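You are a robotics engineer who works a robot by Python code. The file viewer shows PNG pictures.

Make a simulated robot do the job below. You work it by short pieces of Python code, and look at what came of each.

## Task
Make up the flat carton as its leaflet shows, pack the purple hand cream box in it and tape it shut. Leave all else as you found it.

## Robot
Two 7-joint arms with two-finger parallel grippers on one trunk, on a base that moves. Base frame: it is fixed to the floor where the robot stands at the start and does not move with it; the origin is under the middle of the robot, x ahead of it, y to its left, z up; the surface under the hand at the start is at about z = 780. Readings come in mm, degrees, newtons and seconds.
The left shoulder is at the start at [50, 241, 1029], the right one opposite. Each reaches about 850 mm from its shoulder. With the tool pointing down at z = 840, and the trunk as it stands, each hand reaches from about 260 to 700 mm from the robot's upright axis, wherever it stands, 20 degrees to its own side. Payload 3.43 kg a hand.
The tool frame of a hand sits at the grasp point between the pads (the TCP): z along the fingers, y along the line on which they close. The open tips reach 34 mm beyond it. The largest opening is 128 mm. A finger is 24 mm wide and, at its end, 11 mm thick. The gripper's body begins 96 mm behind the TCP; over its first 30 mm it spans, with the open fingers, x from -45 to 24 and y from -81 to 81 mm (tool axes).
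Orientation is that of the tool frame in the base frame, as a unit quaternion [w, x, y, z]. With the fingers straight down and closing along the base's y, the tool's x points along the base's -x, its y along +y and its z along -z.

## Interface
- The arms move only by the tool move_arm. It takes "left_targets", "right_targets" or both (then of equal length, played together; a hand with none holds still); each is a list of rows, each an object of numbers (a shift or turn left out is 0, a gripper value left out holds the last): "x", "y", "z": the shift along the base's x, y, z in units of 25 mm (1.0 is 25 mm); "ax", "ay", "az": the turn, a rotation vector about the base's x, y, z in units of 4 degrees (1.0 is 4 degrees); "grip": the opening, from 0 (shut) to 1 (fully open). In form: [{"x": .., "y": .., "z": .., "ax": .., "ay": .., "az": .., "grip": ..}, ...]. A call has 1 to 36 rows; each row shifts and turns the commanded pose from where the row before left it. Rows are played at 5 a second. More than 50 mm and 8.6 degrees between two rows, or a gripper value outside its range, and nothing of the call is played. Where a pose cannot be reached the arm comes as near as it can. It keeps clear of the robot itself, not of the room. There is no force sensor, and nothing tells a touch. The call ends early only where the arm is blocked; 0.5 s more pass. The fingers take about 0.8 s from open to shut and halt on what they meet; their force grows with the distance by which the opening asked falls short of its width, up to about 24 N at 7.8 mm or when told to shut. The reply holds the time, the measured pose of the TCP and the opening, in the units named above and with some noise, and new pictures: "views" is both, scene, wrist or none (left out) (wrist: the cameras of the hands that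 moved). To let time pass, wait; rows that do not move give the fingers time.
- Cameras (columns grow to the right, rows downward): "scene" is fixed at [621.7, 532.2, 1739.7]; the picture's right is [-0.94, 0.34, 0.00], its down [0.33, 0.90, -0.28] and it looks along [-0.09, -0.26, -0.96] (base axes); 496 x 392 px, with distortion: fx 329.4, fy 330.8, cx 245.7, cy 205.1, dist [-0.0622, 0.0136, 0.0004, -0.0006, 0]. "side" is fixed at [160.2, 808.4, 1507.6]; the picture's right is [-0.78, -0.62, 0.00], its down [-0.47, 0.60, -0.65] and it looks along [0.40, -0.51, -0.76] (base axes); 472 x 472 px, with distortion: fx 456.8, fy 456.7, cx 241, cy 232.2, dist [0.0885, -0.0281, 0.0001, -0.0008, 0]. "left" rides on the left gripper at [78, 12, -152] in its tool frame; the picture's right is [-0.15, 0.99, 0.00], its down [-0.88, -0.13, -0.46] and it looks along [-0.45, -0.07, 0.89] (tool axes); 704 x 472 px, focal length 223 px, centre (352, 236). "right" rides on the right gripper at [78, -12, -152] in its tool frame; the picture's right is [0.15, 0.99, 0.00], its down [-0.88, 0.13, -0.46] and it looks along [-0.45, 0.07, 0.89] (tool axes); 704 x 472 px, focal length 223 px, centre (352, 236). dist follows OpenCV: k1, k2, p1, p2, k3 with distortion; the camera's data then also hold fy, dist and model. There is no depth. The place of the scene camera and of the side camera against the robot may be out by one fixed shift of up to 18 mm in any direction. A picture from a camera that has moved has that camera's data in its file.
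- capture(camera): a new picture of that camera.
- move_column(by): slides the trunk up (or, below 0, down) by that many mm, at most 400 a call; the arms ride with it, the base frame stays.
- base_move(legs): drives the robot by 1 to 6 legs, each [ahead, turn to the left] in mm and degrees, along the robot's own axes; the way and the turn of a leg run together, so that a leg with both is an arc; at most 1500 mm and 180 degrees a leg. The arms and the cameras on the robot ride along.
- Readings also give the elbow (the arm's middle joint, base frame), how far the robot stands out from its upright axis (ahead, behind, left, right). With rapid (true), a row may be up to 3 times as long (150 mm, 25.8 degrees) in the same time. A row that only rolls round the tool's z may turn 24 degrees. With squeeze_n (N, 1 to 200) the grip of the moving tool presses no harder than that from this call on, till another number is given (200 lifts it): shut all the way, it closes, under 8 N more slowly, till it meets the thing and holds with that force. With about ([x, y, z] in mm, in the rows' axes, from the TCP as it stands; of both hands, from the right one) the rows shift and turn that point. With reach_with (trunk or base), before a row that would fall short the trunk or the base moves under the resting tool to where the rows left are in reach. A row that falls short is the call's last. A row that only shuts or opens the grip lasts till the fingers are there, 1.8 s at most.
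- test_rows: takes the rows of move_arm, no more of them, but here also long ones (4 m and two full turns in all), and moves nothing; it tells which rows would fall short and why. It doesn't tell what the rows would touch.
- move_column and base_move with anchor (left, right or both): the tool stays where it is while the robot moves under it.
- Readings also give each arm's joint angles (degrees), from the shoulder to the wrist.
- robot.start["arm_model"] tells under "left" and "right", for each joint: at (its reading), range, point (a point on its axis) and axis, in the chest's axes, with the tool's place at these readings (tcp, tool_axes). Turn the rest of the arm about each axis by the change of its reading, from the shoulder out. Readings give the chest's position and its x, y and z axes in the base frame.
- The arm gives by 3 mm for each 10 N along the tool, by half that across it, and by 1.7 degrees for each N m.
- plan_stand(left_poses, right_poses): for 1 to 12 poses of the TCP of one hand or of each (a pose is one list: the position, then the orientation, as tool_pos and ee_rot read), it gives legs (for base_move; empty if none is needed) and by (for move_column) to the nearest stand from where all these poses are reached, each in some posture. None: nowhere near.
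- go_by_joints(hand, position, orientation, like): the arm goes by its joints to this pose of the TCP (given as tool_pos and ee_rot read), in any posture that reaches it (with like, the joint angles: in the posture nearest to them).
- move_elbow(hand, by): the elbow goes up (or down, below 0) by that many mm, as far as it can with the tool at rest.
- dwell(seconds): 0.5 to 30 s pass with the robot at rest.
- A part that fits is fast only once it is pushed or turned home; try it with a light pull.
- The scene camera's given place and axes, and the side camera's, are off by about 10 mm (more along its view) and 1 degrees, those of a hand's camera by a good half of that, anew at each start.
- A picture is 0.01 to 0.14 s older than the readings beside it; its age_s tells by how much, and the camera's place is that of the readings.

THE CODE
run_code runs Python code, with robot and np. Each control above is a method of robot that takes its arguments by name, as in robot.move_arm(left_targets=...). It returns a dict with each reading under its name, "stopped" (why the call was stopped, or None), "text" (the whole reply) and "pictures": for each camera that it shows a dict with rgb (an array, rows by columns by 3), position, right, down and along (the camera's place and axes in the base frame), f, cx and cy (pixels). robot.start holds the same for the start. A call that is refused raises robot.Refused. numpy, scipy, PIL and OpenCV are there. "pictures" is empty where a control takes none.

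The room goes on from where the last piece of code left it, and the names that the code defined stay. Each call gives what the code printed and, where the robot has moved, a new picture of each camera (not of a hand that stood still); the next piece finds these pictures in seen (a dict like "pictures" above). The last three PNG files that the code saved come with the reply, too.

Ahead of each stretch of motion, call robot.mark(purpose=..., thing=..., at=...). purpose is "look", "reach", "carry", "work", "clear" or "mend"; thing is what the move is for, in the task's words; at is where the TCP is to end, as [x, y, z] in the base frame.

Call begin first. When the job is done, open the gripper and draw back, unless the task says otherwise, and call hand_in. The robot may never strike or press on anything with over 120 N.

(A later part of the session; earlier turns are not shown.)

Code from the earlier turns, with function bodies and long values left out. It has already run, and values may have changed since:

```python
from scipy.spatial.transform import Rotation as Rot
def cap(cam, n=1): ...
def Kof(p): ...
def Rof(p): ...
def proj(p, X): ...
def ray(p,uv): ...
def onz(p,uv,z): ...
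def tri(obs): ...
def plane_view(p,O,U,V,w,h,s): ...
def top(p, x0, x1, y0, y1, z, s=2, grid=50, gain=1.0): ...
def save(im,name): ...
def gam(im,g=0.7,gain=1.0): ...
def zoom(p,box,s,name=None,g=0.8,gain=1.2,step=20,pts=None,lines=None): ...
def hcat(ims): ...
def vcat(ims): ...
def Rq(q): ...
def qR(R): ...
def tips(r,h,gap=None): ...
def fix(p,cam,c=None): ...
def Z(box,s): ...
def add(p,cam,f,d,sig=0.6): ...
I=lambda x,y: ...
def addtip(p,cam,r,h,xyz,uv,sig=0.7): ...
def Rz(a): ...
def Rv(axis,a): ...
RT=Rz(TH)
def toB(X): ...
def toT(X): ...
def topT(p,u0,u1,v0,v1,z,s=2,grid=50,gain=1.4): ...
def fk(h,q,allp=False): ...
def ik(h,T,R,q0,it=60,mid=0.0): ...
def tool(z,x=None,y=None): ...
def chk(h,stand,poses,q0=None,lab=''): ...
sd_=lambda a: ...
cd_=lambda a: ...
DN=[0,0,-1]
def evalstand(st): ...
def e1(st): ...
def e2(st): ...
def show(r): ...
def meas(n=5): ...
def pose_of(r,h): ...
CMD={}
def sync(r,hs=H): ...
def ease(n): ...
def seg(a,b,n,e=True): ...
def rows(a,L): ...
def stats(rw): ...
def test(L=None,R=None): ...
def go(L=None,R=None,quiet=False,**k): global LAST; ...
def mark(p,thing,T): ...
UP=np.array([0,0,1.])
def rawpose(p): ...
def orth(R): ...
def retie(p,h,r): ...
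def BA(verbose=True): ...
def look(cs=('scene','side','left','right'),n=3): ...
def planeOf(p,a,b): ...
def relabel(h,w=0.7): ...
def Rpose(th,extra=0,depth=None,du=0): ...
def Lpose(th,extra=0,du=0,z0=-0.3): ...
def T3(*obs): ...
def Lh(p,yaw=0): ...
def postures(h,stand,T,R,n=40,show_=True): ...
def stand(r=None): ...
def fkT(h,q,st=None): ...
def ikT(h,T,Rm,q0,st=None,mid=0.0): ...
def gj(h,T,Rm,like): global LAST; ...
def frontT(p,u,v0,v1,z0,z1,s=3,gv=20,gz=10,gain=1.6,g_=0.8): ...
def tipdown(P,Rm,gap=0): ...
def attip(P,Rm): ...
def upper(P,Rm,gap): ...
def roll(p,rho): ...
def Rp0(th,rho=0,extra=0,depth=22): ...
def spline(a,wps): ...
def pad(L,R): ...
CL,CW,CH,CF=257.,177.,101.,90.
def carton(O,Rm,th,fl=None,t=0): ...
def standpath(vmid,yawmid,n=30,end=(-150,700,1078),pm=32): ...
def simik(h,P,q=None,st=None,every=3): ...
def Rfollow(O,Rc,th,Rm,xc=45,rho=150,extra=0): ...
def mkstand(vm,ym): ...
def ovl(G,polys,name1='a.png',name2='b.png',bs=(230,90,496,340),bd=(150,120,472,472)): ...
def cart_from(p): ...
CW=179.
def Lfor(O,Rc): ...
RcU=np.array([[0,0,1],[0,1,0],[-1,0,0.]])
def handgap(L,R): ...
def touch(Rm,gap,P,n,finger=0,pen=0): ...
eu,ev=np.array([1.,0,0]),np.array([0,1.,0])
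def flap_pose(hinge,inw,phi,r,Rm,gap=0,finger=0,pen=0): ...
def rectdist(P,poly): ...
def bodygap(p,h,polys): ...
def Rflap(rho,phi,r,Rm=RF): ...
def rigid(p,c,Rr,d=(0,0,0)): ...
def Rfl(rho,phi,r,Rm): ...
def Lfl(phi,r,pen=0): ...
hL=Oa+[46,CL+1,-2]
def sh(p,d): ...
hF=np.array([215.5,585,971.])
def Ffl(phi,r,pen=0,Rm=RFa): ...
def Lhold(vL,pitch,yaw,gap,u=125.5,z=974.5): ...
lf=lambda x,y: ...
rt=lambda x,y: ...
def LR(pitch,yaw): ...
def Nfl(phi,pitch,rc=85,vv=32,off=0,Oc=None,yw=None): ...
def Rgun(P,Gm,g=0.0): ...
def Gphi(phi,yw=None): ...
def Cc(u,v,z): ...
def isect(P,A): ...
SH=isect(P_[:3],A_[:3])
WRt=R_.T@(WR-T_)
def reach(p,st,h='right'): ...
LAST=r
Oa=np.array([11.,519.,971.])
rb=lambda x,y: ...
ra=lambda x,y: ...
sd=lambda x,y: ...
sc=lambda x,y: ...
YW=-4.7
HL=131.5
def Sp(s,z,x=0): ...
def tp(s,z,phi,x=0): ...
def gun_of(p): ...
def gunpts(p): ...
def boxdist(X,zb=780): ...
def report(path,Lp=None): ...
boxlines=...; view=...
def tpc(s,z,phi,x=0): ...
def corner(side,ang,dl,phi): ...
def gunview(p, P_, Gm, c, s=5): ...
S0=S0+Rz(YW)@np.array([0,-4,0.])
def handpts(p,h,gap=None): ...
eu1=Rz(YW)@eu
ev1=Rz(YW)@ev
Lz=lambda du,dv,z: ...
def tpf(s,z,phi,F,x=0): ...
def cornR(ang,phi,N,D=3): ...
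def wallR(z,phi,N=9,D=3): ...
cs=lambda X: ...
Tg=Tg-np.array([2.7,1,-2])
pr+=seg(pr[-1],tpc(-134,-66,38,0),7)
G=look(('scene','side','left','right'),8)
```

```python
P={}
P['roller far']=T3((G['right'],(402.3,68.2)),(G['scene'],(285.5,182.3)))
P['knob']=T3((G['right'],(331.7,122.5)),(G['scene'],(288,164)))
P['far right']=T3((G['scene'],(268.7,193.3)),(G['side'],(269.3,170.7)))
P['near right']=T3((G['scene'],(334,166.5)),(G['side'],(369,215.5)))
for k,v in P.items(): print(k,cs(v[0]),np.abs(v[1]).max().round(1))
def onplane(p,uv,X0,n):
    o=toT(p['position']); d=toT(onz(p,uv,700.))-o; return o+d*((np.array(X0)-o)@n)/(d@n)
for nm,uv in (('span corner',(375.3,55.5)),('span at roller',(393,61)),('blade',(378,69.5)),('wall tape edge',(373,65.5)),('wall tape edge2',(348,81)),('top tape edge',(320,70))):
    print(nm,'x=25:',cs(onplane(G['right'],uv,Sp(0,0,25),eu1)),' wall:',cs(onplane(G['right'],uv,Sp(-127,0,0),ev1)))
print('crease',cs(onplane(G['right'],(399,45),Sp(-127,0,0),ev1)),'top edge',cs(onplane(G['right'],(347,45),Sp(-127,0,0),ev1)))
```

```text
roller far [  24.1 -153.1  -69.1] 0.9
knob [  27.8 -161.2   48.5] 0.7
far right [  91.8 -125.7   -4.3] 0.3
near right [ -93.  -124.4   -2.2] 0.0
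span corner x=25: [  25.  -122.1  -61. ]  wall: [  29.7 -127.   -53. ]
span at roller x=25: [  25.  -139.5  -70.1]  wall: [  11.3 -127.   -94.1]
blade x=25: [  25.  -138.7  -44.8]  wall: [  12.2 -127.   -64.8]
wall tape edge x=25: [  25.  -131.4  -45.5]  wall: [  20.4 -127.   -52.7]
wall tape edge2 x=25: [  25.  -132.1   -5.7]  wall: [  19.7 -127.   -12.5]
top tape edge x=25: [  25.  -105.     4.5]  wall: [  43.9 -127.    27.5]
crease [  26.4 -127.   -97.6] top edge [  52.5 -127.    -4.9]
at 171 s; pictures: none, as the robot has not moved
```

```python
v=T3((G['left'],(195,263)),(G['side'],(337.5,181))); print('plate corner',cs(v[0]),v[1])
for p,uv in ((G['left'],(192,236)),(G['left'],(195,263)),(G['left'],(178,308)),(G['side'],(334.8,199.5)),(G['side'],(337.5,181)),(G['side'],(364,116)),(G['side'],(374.5,119)),(G['side'],(340.5,203))):
    print(uv,[cs(onplane(p,uv,Sp(0,0,x),eu1))[1:].tolist() for x in (-28,-31)])
print(cs(pose_of(LAST,'right')[0]))
save(vcat([zoom(G['left'],(100,170,330,380),4,gain=2.0,step=20)]),'a.png')
```

```text
plate corner [ -27.7 -134.6   28.6] [[0.1, -0.0], [0.1, -0.0]]
(192, 236) [[-138.5, -1.9], [-133.0, -0.7]]
(195, 263) [[-134.3, 28.6], [-128.9, 29.2]]
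(178, 308) [[-169.0, 75.0], [-162.8, 74.6]]
(334.8, 199.5) [[-140.9, -18.2], [-131.9, -8.9]]
(337.5, 181) [[-133.5, 29.6], [-124.6, 38.1]]
(364, 116) [[-184.6, 120.6], [-174.9, 127.5]]
(374.5, 119) [[-242.8, 80.4], [-232.0, 88.1]]
(340.5, 203) [[-175.6, -56.3], [-166.0, -46.3]]
[   7.  -234.7  108.2]
at 171 s; pictures: a.png
```

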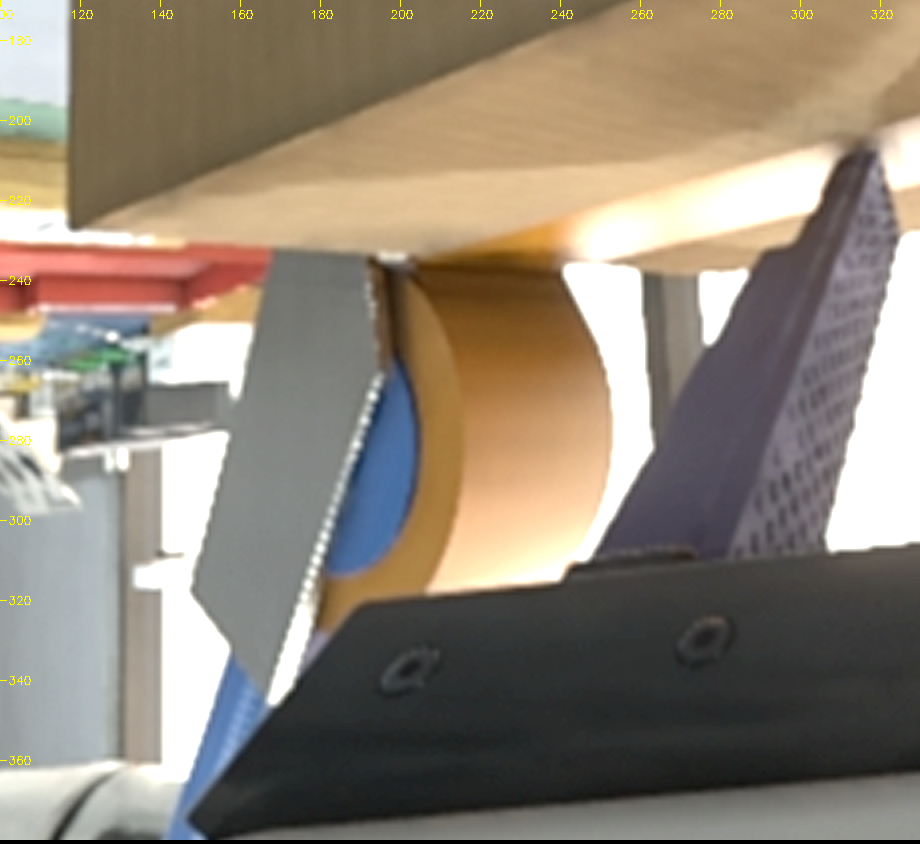

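```python
def fitc(Q):
    Q=np.array(Q); A=np.c_[2*Q,np.ones(len(Q))]; s=np.linalg.lstsq(A,(Q**2).sum(1),rcond=None)[0]; return np.round(s[:2],1),round(np.sqrt(s[2]+s[:2]@s[:2]),1)
Q=[cs(onplane(G['left'],uv,Sp(0,0,24),eu1))[1:] for uv in ((241,237),(247,250),(252,265),(253,281),(251,297),(247,309))]; print(np.array(Q),fitc(Q))
Q=[cs(onplane(G['left'],uv,Sp(0,0,-24),eu1))[1:] for uv in ((203,240),(211,255),(215.5,283),(212,300),(208,310),(185,326))]; print(np.array(Q),fitc(Q))
Q=[cs(onplane(G['right'],uv,Sp(0,0,24),eu1))[1:] for uv in ((326,84.5),(360,92),(382,111),(391,137),(380,161),(340,177),(300,168),(272,142),(268,118),(290,92))]; print(np.array(Q),fitc(Q))
# top edge of the long flaps as the left camera sees it
for uv in ((118,227),(170,232.5),(262,237)): print(cs(toT(onz(G['left'],uv,974))))
```

```text
[[-126.2   -2.1]
 [-116.5   16.4]
 [-109.2   36.2]
 [-109.2   55.9]
 [-114.5   74.9]
 [-122.8   88.9]] (array([-182.1,   46.2]), np.float64(73.3))
[[-125.5    4.6]
 [-112.4   22.9]
 [-106.8   52.8]
 [-113.6   69.7]
 [-121.    79.5]
 [-163.8   95.6]] (array([-158.2,   44.5]), np.float64(51.3))
[[-121.9   14. ]
 [-148.7   -4.4]
 [-178.4   -1.2]
 [-203.7   18.1]
 [-213.6   46.5]
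 [-202.1   82.5]
 [-176.    98.7]
 [-143.6   97.1]
 [-122.2   82.6]
 [-109.8   47.2]] (array([-161.6,   48. ]), np.float64(52.4))
[ -95.6 -113.2   -0. ]
[ -57.5 -119.9   -0. ]
[  41.3 -107.7   -0. ]
at 171 s; pictures: none, as the robot has not moved
```

```python
pr=[tpc(-139,-58,41,0),tpc(-141,-50,44,0),tpc(-134,-47,45,0),tpc(-127,-47,44,0)]
pr+=seg(pr[-1],tpc(-125,-47,36,0),3,False)
if test(None,pr):
    mark('work','cut the tape',pr[-1][0])
    r=go(None,pr)
    G=look(('scene','side','left','right'),4); view(G,bs=(230,100,370,280),bd=(200,100,420,350),br=(220,0,560,240))
    print(cs(gun_of(pose_of(LAST,'right'))[0]))
    save(zoom(G['right'],(320,20,450,140),8,gain=1.6),'c.png')
```

```text
right 7 max 14 mm 3.0 deg
every row is in reach
t 173.2 stopped None
left T [ 101.1  698.8 1002.5] z [0.74, -0.35, -0.57] x [-0.52, 0.25, -0.82] gap 73.0 q [ 103   28 -111  125 -144   34 -110] el [-231.6 1018.8 1232.7]
right T [ 102.2  416.  1104.5] z [-0.61, 0.46, -0.65] x [0.79, 0.3, -0.53] gap 23.2 q [103  97 -86 113 -34 101  55] el [  51.    97.1 1173. ]
base [-288.4  529.4 1177.1] hd 35.0
left meas-cmd [ 0.1 -4.2 17.5] [-1.2 -2.7 -0.6] gap 73.0
right meas-cmd [-3.3 -4.4  2.6] [-2.7 -0.1  0.8] gap 23.2
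[  -2.8 -138.5  -50.7]
at 173 s; pictures: scene, right, side, a.png, b.png, c.png
```

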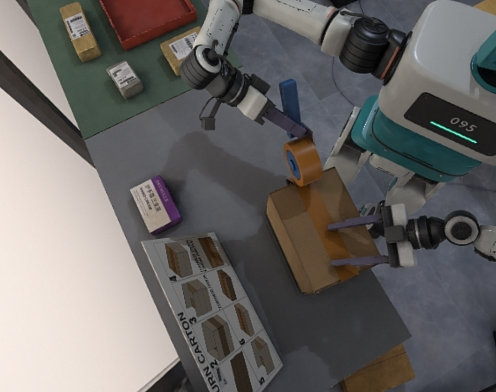

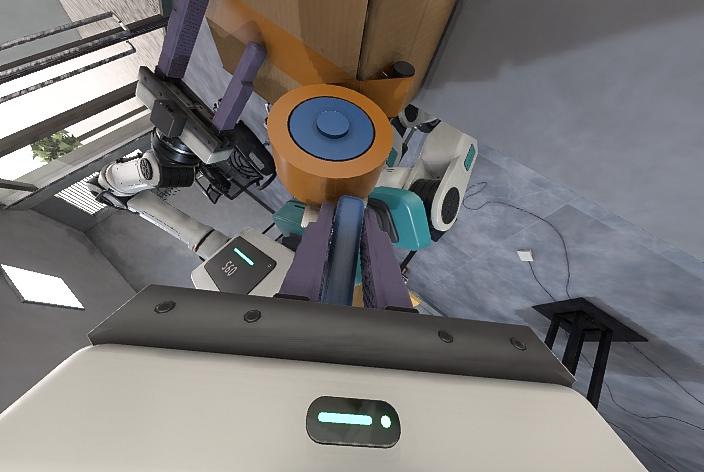

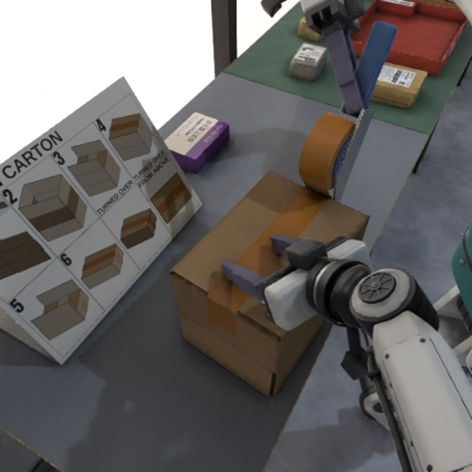

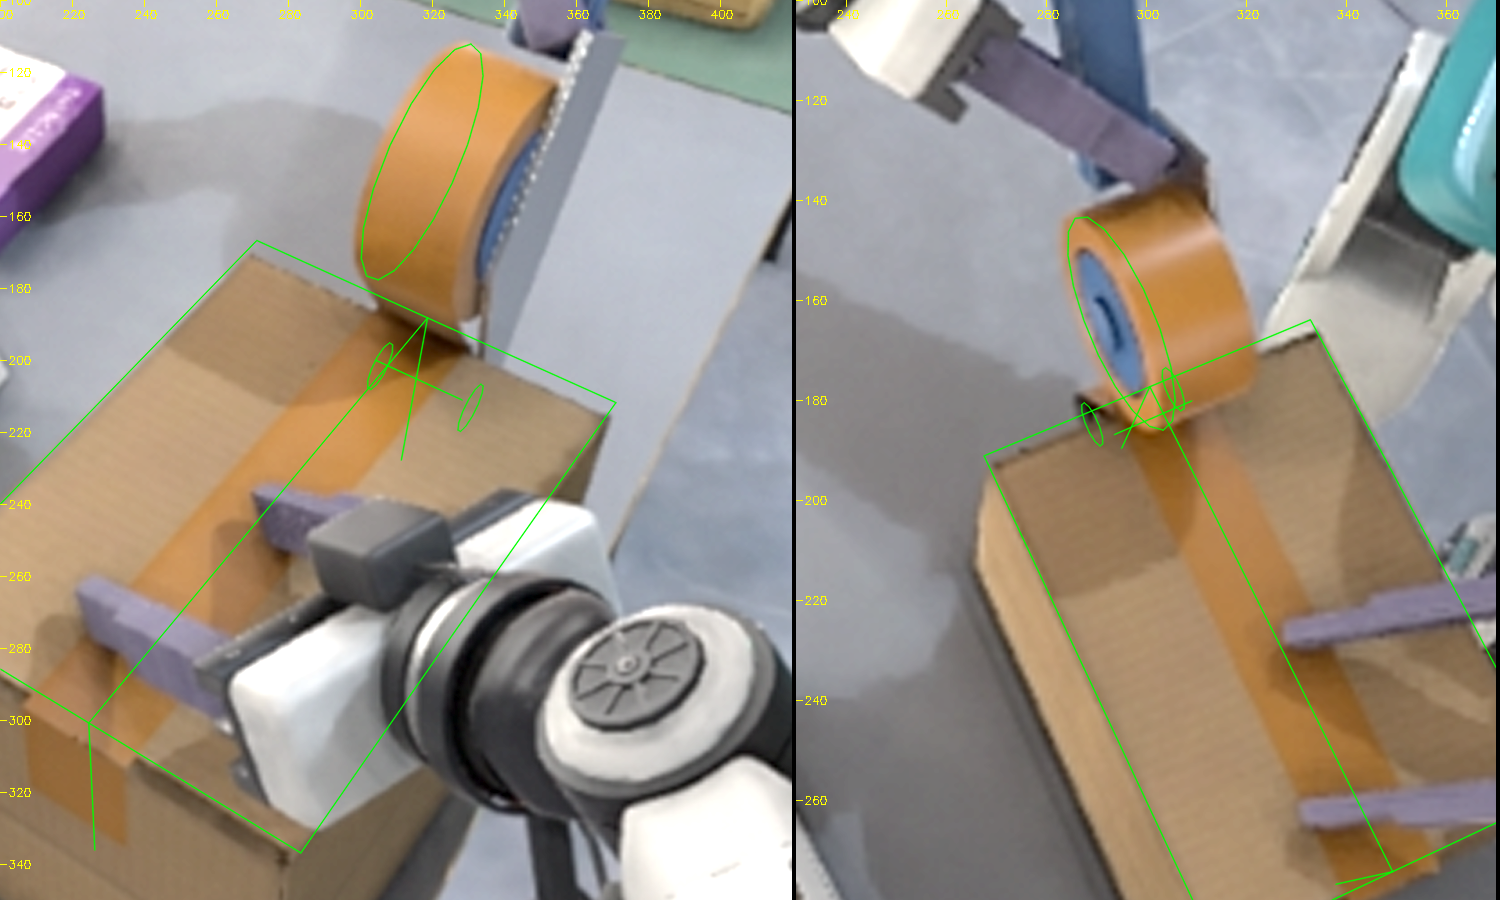

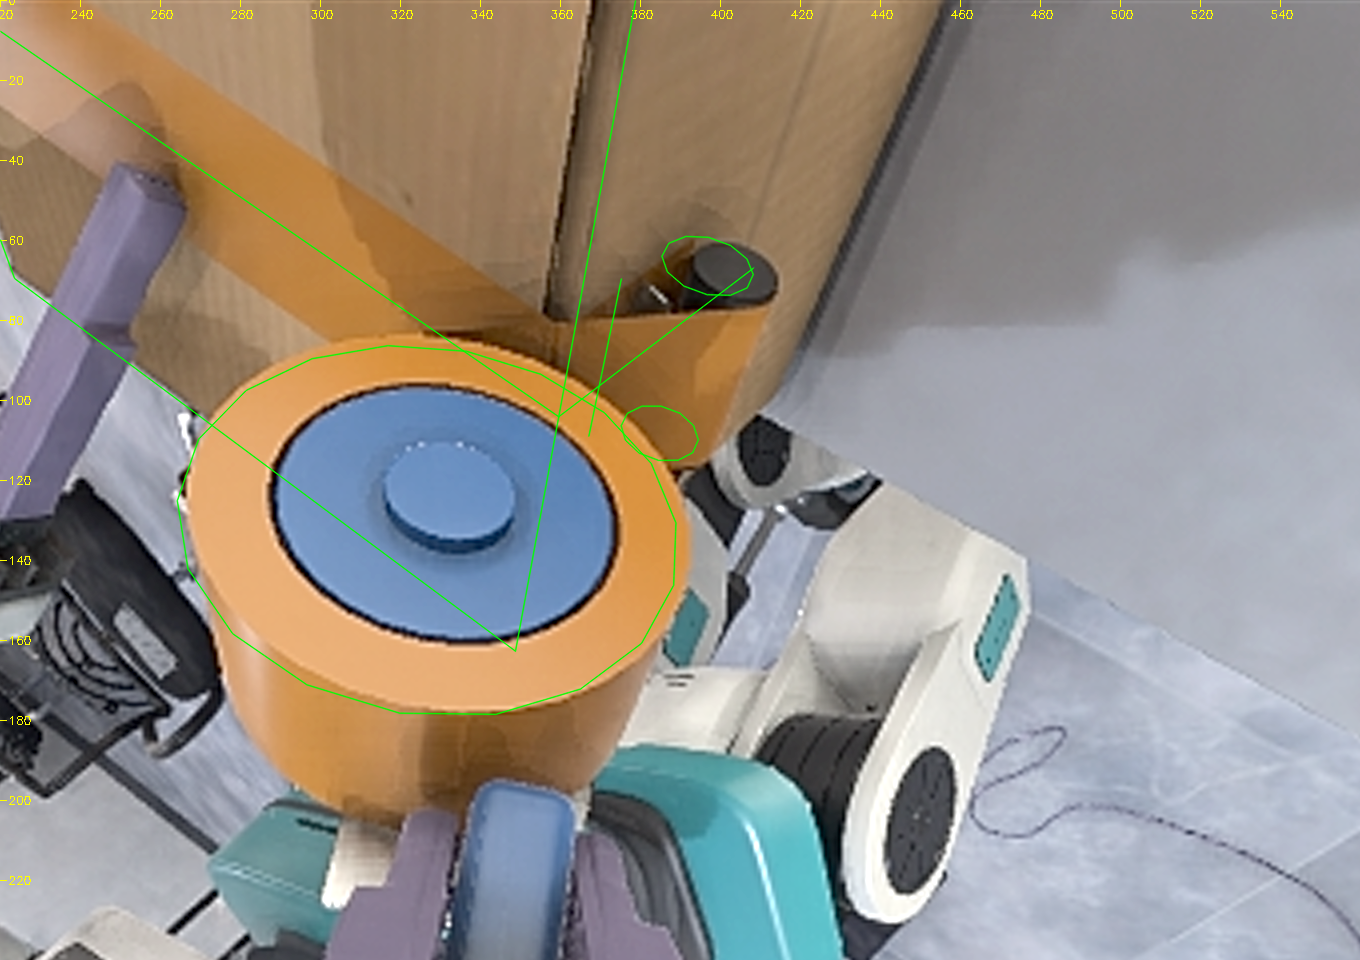

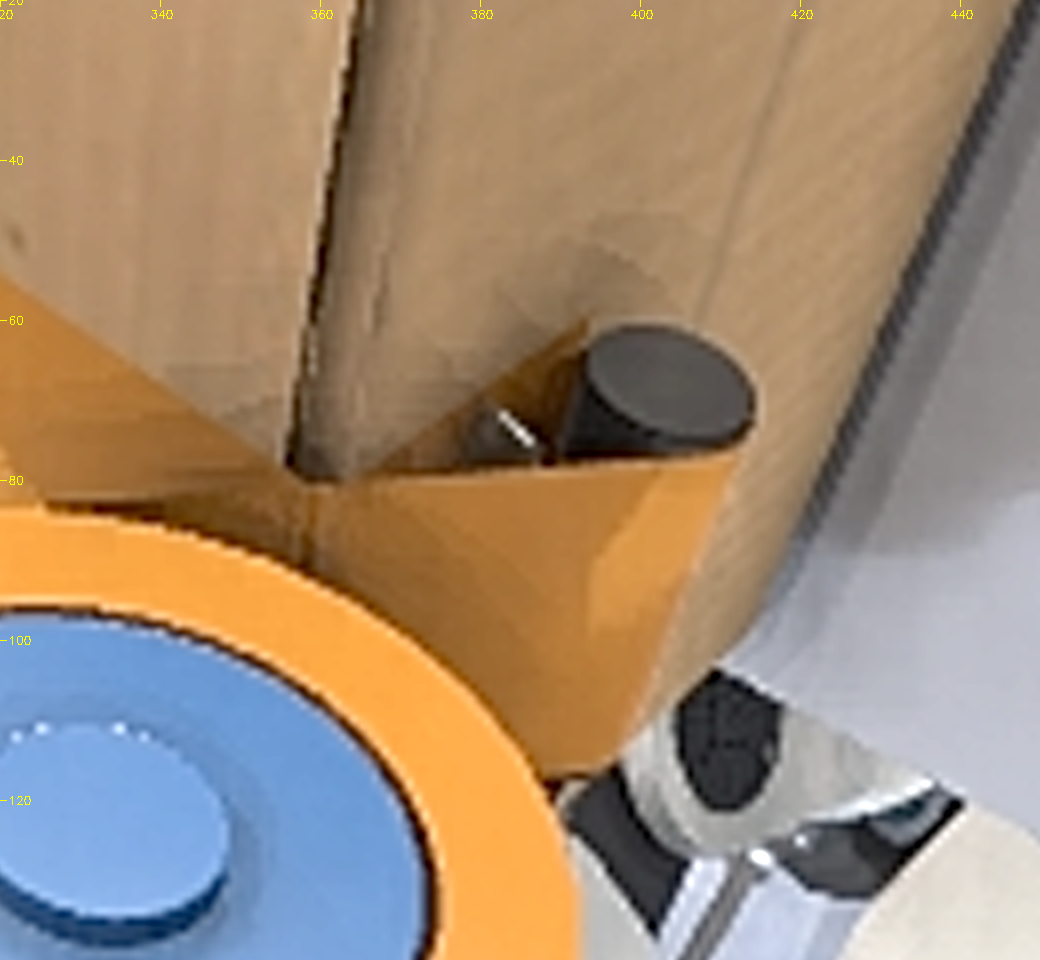

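```python
pr=seg(CMD['right'],tpc(-158,-50,36,0),4)
mark('clear','tape gun off the carton',pr[-1][0])
r=go(None,pr)
G=look(('scene','side','left','right'),4); view(G,bs=(230,100,370,280),bd=(200,100,420,350),br=(220,0,560,240))
print(cs(gun_of(pose_of(LAST,'right'))[0]))
save(zoom(G['right'],(320,20,450,140),8,gain=1.6),'c.png')
```

```text
t 175.2 stopped None
left T [ 101.   699.3 1002.4] z [0.74, -0.35, -0.57] x [-0.52, 0.25, -0.82] gap 73.1 q [ 103   28 -111  125 -144   34 -110] el [-231.6 1018.8 1232.7]
right T [ 100.3  388.4 1100.4] z [-0.59, 0.5, -0.63] x [0.8, 0.31, -0.51] gap 22.0 q [102 103 -86 113 -34 103  50] el [  25.8   83.2 1167.6]
base [-288.4  529.4 1178.5] hd 35.0
left meas-cmd [ 0.1 -3.7 17.4] [-1.2 -2.7 -0.6] gap 73.1
right meas-cmd [-2.5  0.9  1.5] [-0.1 -0.7  0.1] gap 22.0
[  -0.4 -157.9  -51.1]
at 175 s; pictures: scene, right, side, a.png, b.png, c.png
```

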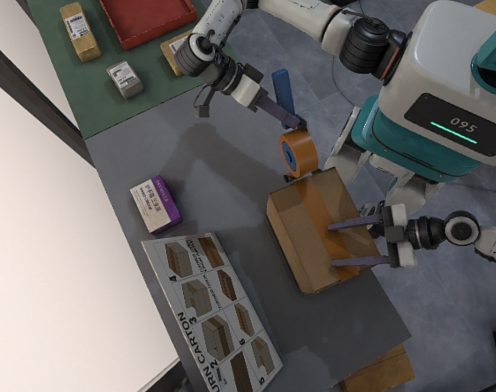

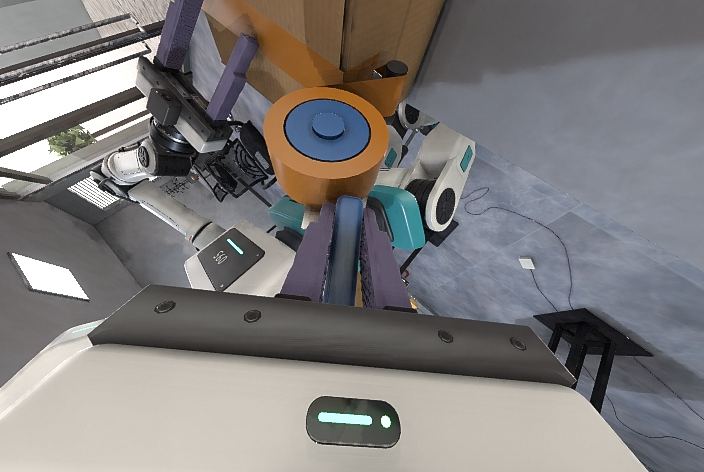

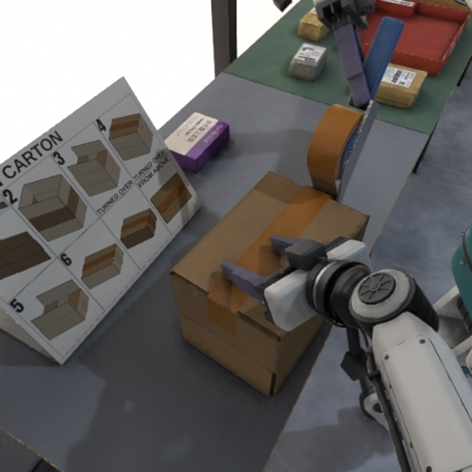

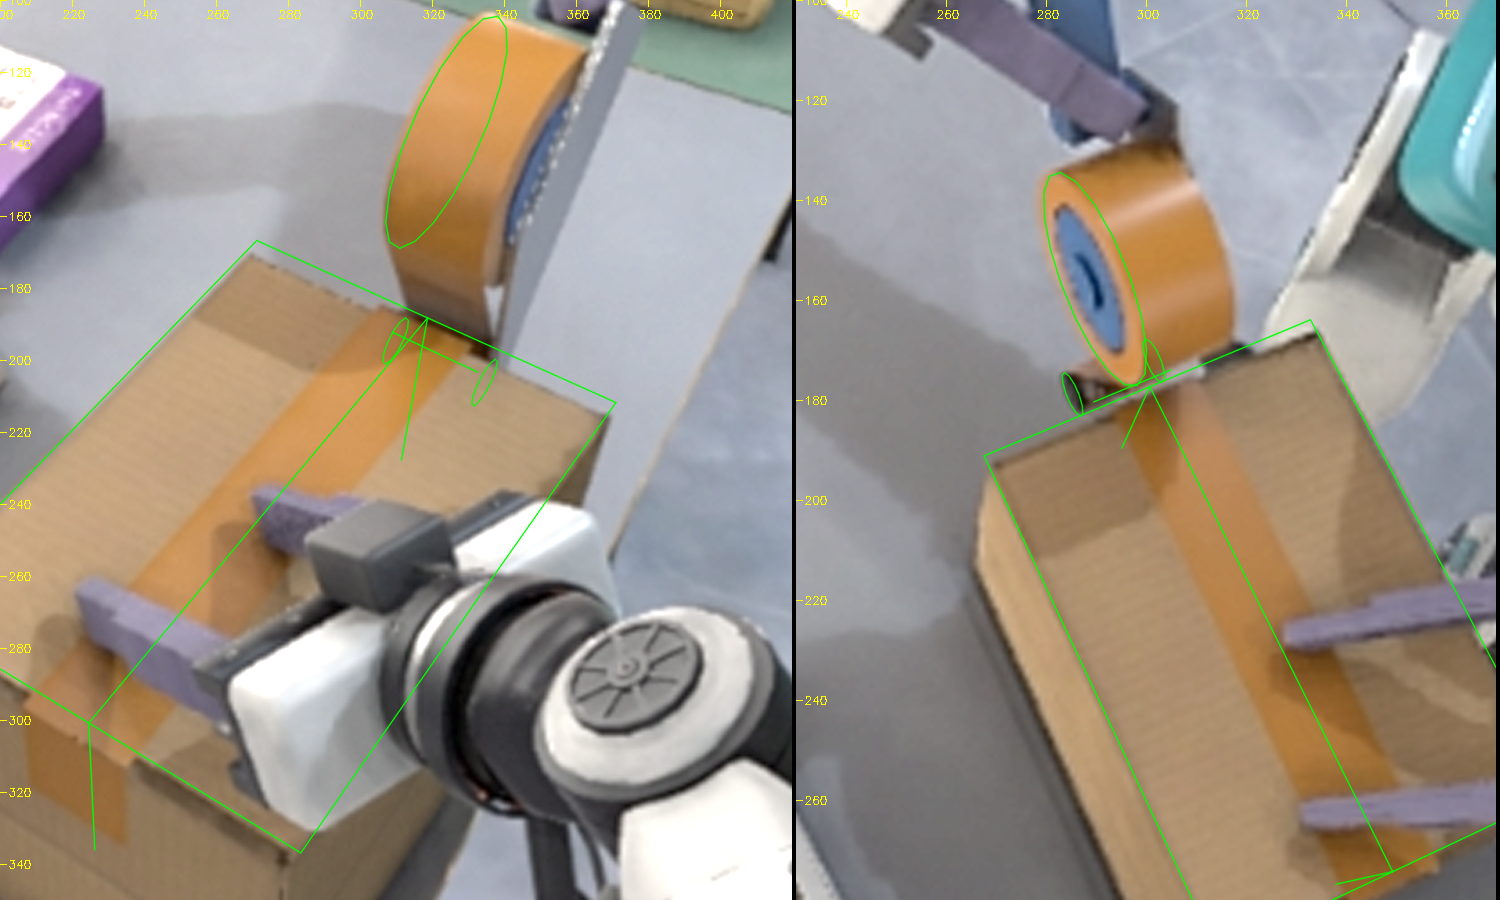

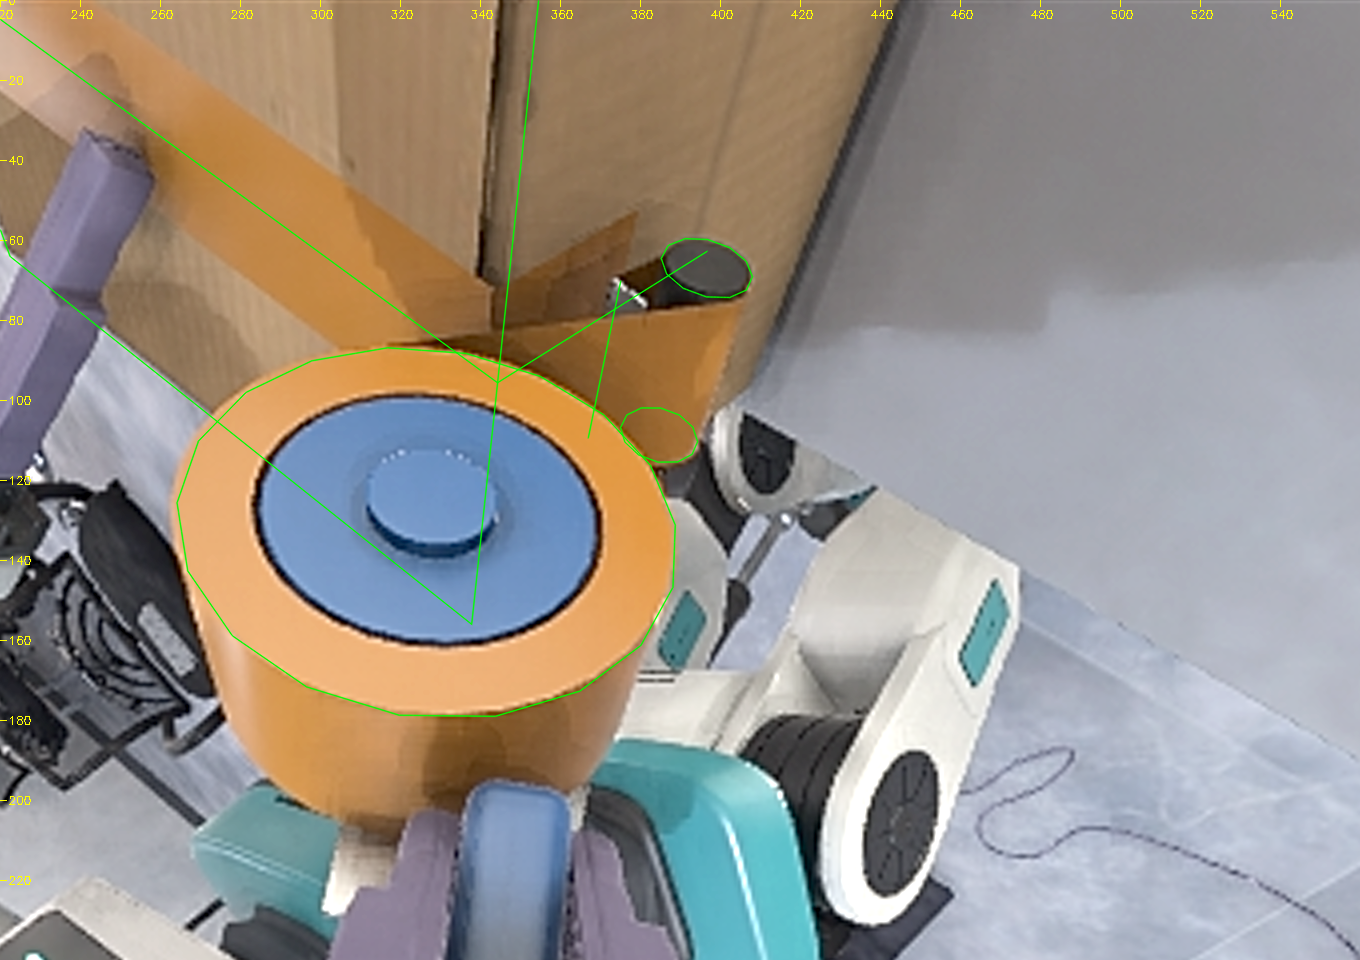

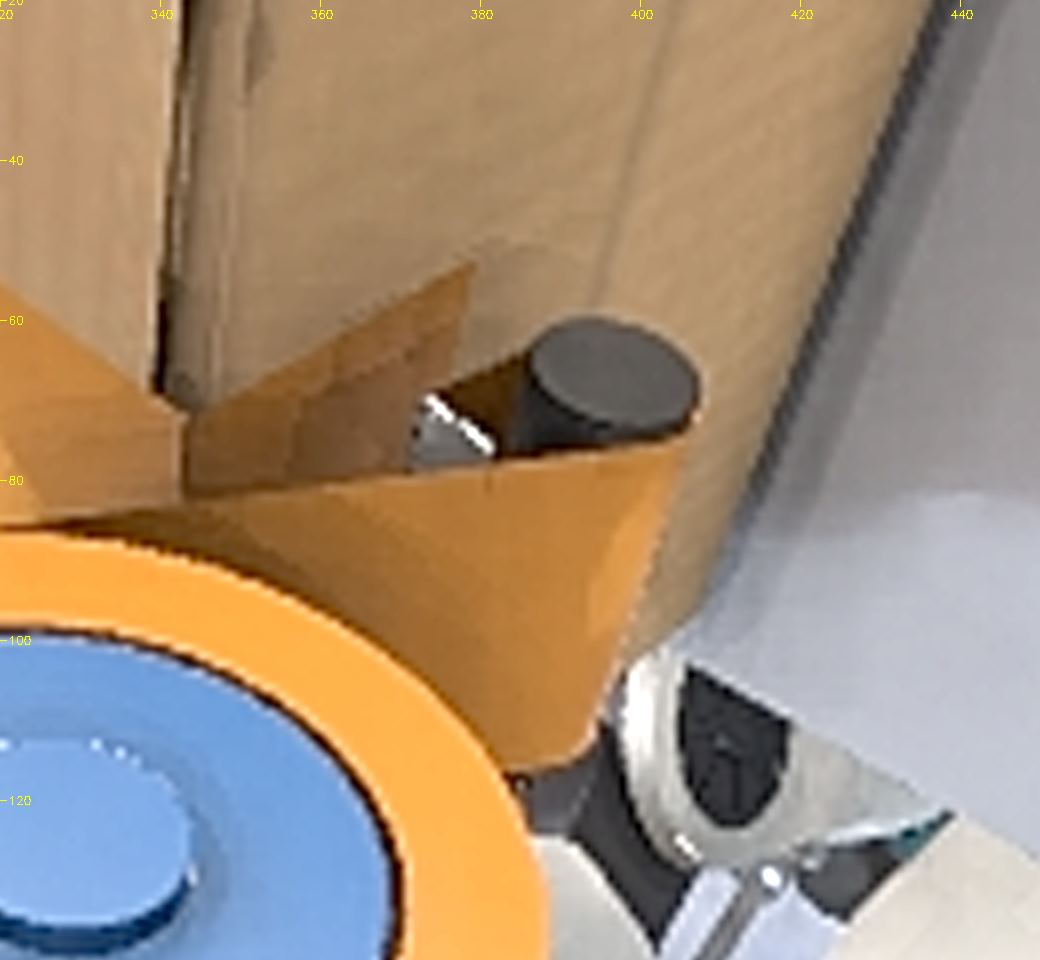

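```python
print('tail end',cs(onplane(G['right'],(379,52.5),Sp(-126.5,0,0),ev1)))
gplace=np.array([298.1,412.1,809.5])
ga=np.array([0.188,-0.982,0.]); ga/=np.linalg.norm(ga); GT=np.c_[ga,np.cross(UP,ga),UP]
G0=gun_of(CMD['right'])[1]; mid=seg((np.zeros(3),G0,0),(np.zeros(3),GT,0),10,False)
def Rgc(P,Gm,g=0.0): return sh(Rgun(P,Gm,g),(1.2,0,-2.2))
p5=spline(CMD['right'],[Rgc([135,448,925],mid[1][1])+(4,),Rgc([250,415,885],mid[6][1])+(7,),Rgc(gplace+[-2,0,22],GT)+(5,),Rgc(gplace+[0,0,0.3],GT)+(3,)])
S0=S0+ev1*6
print([int(boxdist(gunpts(p))) for p in p5],[int(gunpts(p)[:,2].min()) for p in p5])
pl=seg(CMD['left'],sh(CMD['left'],(-10,25,55)),5)
print(test(pl,p5))
```

```text
tail end [  20.9 -126.5  -60.8]
[23, 30, 36, 42, 47, 51, 57, 66, 74, 83, 89, 96, 105, 114, 121, 124, 125, 125, 125] [907, 906, 905, 903, 899, 892, 884, 876, 868, 860, 852, 843, 834, 823, 812, 801, 791, 784, 779]
left 20 max 15 mm 0.0 deg
right 20 max 33 mm 8.5 deg
every row is in reach
True
at 175 s; pictures: scene, side
```

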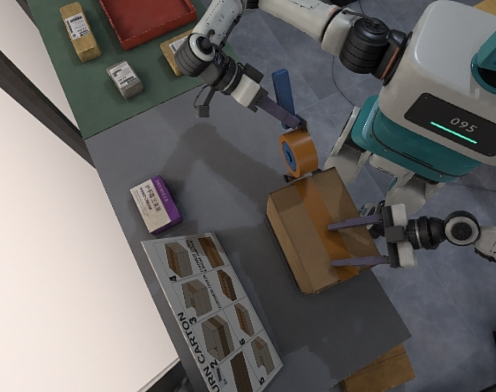

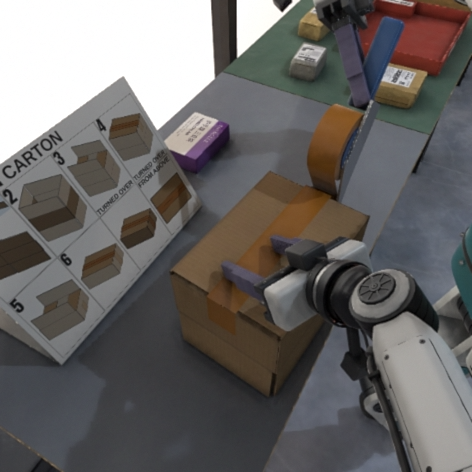

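```python
mark('carry','tape gun back to its place',p5[-1][0])
r=go(pl,p5)
G=look(('scene','side','left','right'),4)
ln=[toB(P) for P in boxlines()]
save(hcat([zoom(G['side'],(150,90,400,410),3,lines=ln,gain=1.7,pts=toB(np.array([[298.1,412.1,834.4],[258.9,298.5,837.5]]))),zoom(G['scene'],(150,90,400,310),4,lines=ln,gain=1.7,pts=toB(np.array([[298.1,412.1,834.4],[258.9,298.5,837.5]])))]),'a.png')
save(zoom(G['right'],(200,0,450,240),4,pts=toB(np.array([[298.1,412.1,834.4],[258.9,298.5,837.5]]))),'b.png')
```

```text
t 180.4 stopped None
left T [  88.8  725.7 1044. ] z [0.72, -0.34, -0.6] x [-0.54, 0.26, -0.8] gap 73.1 q [ 116   32 -115  126 -128   28 -116] el [-267.6 1016.1 1291. ]
right T [304.4 213.8 820.1] z [-0.14, 0.76, -0.63] x [-0.12, 0.62, 0.78] gap 22.0 q [  71   78 -137   38    8   89 -141] el [ 117.8  154.4 1139.1]
base [-288.4  529.4 1177.7] hd 35.0
left meas-cmd [-2.2 -2.2  4. ] [-0.3 -0.9 -0.2] gap 73.1
right meas-cmd [ 0.1 -0.1  2.1] [ 0.6 -0.1 -0.3] gap 22.0
at 180 s; pictures: scene, right, left, side, a.png, b.png
```

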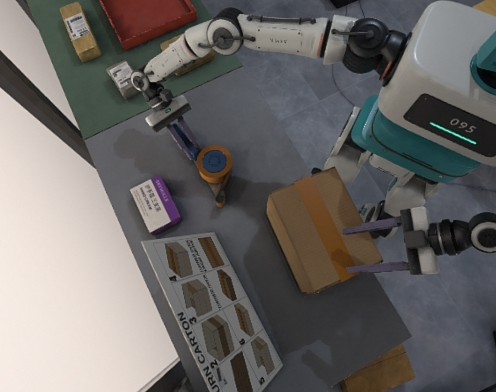

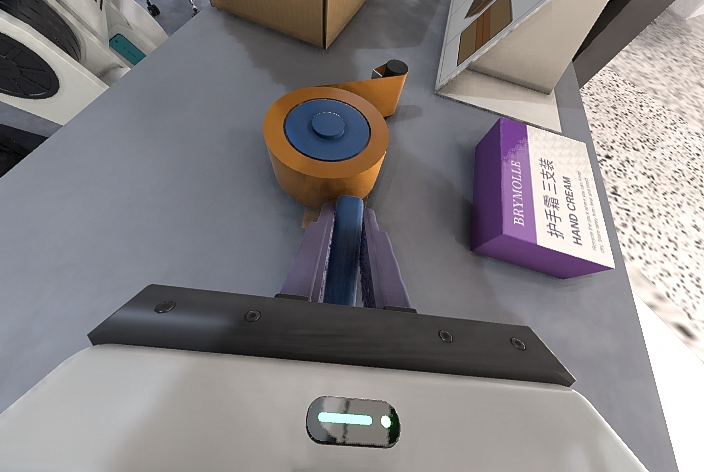

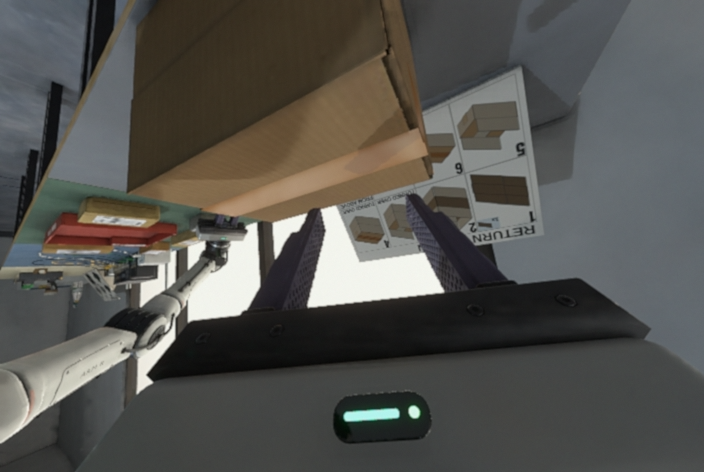

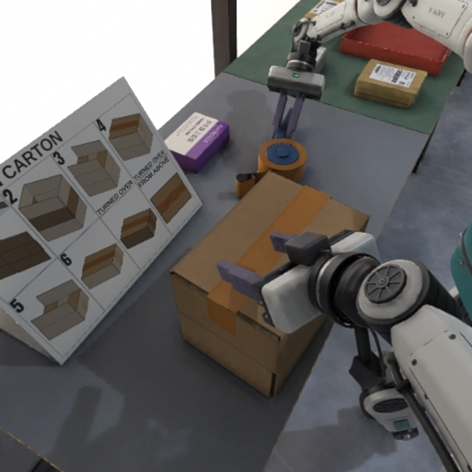

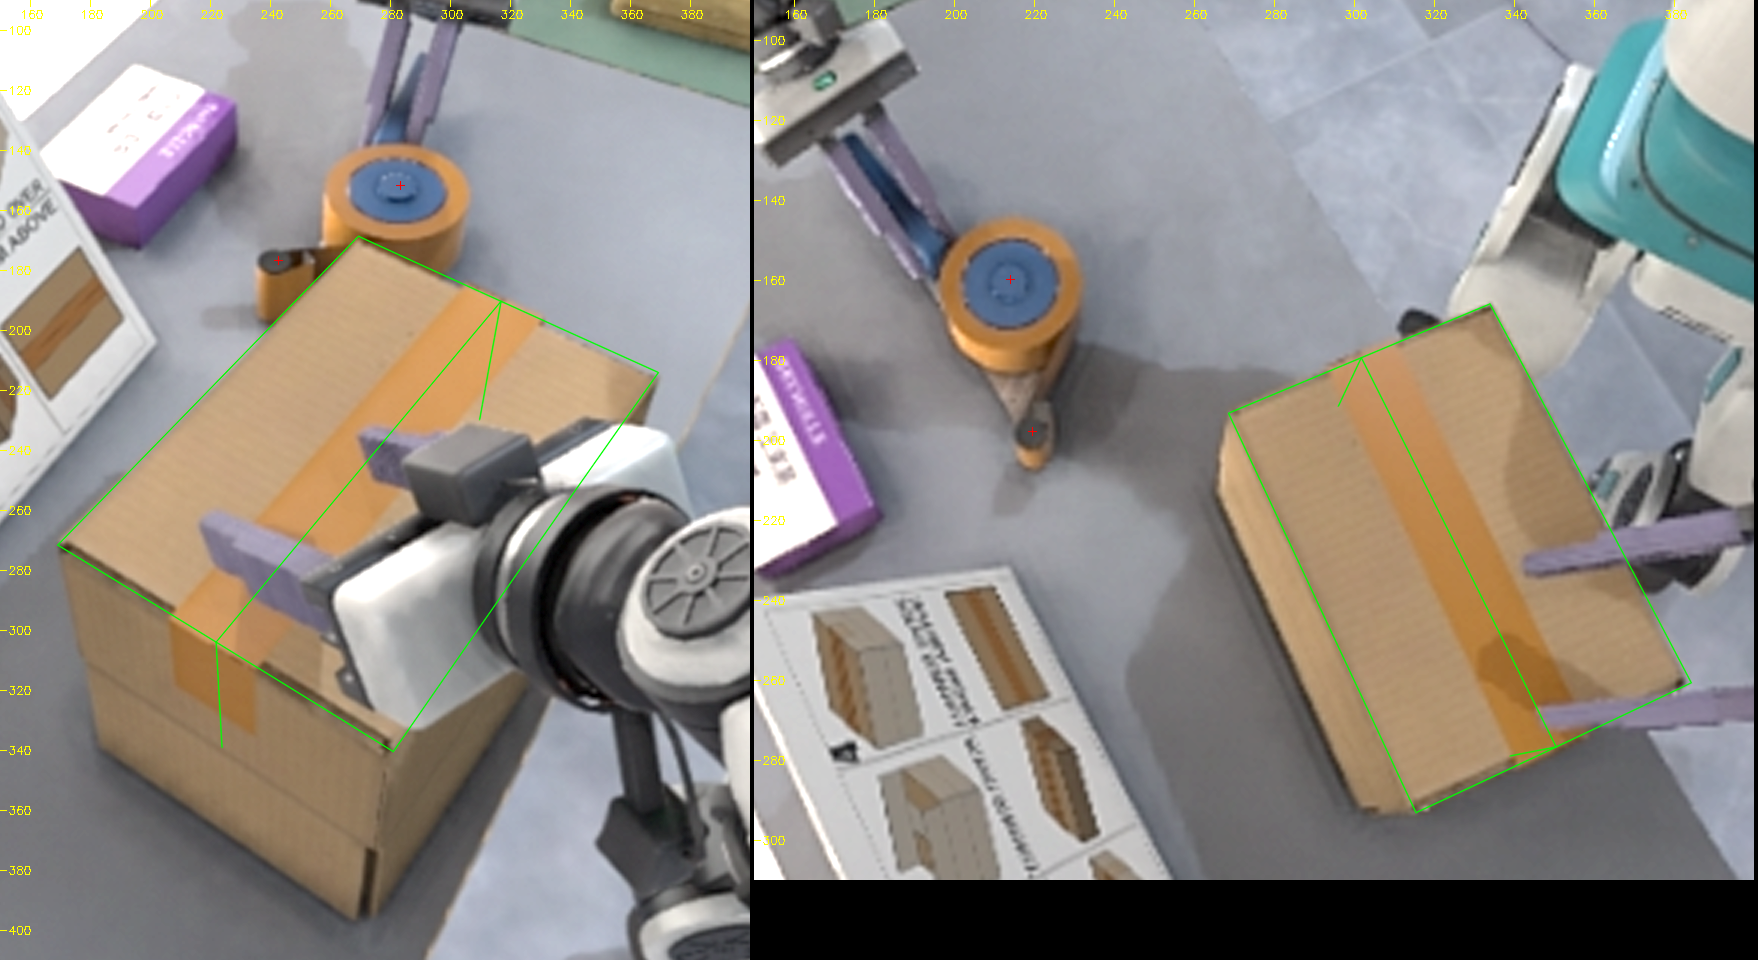

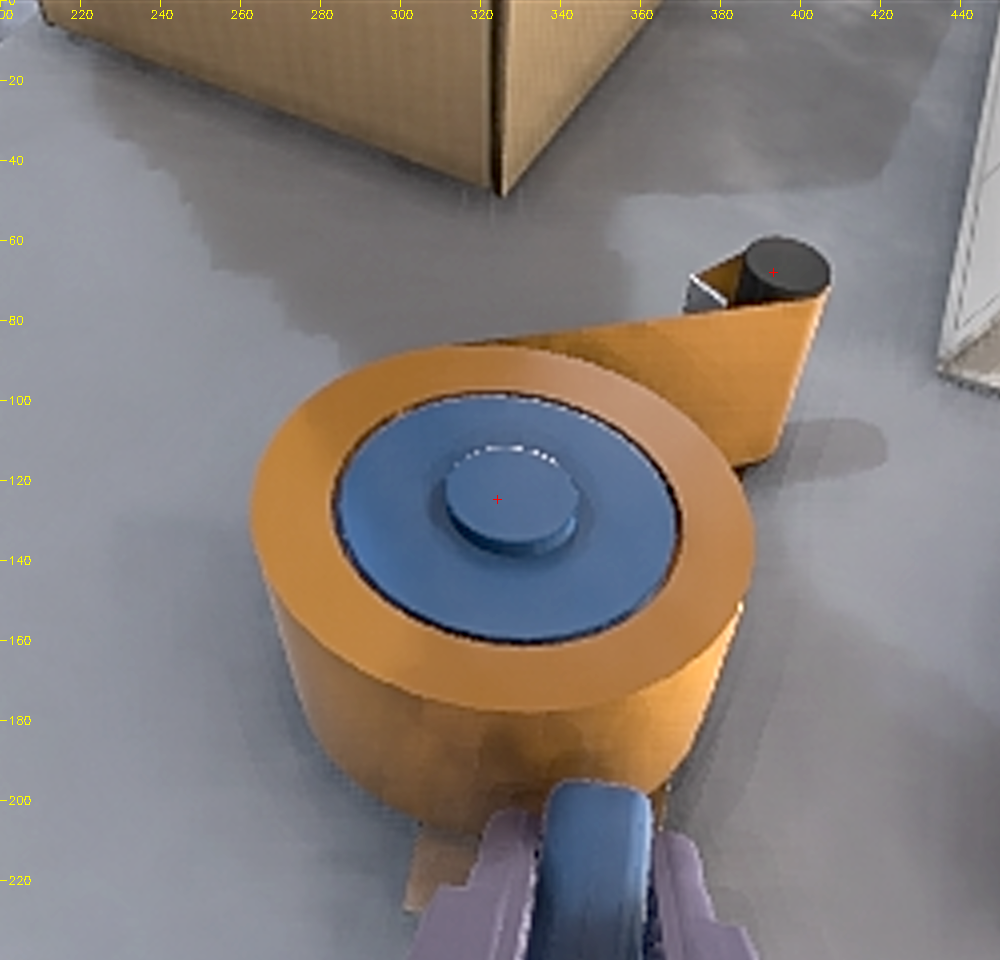

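```python
def flip_pose(sg,A,yaw,psi,tau,pen,gap=128):
    Rc=Rz(yaw)@Rv(ev,-psi)
    Rm=Rc@tool([0,-sg*cd_(tau),-sd_(tau)],x=DN)
    c=np.array(A,float)+Rc@np.array([0,sg*(HL+11.5*abs(sd_(tau))-pen),0])
    return (c-Rm[:,2]*34,Rm,gap/128)
A0=np.r_[S0[:2],905]; A1=np.array([130,640,849.])
keys=[(A0,YW,0,15),(np.array([120,640,965]),-3,30,10),(np.array([125,640,965]),-2,90,0),(np.array([130,640,915]),0,150,-10),(A1,0,180,-15)]
Lk=[flip_pose(1,*k,4) for k in keys]; Rk=[flip_pose(-1,*k,4) for k in keys]
def pose7(p):
    q=Rot.from_matrix(RT@p[1]).as_quat(); return [float(x) for x in np.r_[toB(p[0]),q[3],q[:3]]]
r=robot.plan_stand(left_poses=[pose7(p) for p in Lk],right_poses=[pose7(p) for p in Rk]); print(r['text'])
```

```text
legs: [[0.0, 26.6], [167.7, 0.0], [0.0, -26.6]]
by: -100.0
at 180 s; pictures: scene, side
```

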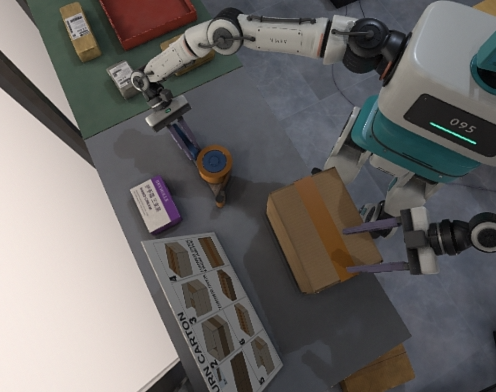

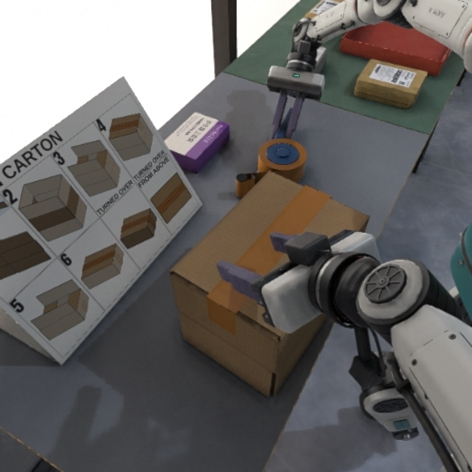

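```python
import inspect
G=look()
show(LAST)
print(keys)
```

```text
t 180.4 stopped None
left T [  88.8  725.7 1044. ] z [0.72, -0.34, -0.6] x [-0.54, 0.26, -0.8] gap 73.1 q [ 116   32 -115  126 -128   28 -116] el [-267.6 1016.1 1291. ]
right T [304.4 213.8 820.1] z [-0.14, 0.76, -0.63] x [-0.12, 0.62, 0.78] gap 22.0 q [  71   78 -137   38    8   89 -141] el [ 117.8  154.4 1139.1]
base [-288.4  529.4 1177.7] hd 35.0
[(array([112.8, 640.7, 905. ]), -4.7, 0, 15), (array([120, 640, 965]), -3, 30, 10), (array([125, 640, 965]), -2, 90, 0), (array([130, 640, 915]), 0, 150, -10), (array([130., 640., 849.]), 0, 180, -15)]
at 180 s; pictures: none, as the robot has not moved
```

```python
save(hcat([zoom(G['scene'],(0,0,496,392),2,gain=1.5),zoom(G['side'],(0,0,472,472),1.8,gain=1.5)]),'a.png')
save(vcat([gam(G['left']['rgb'],0.8,1.6),gam(G['right']['rgb'],0.8,1.2)]),'b.png')
print(SH,WRt,CL,CW,CH,CF,HL,S0,YW,RcU,Oa,hL,hF)
```

```text
[  50.  -241.1    0. ] [  -0.   -0. -236.] 257.0 179.0 101.0 90.0 131.5 [112.8 640.7 974. ] -4.7 [[ 0.  0.  1.]
 [ 0.  1.  0.]
 [-1.  0.  0.]] [ 11. 519. 971.] [ 82. 781. 968.] [215.5 585.  971. ]
at 180 s; pictures: a.png, b.png
```

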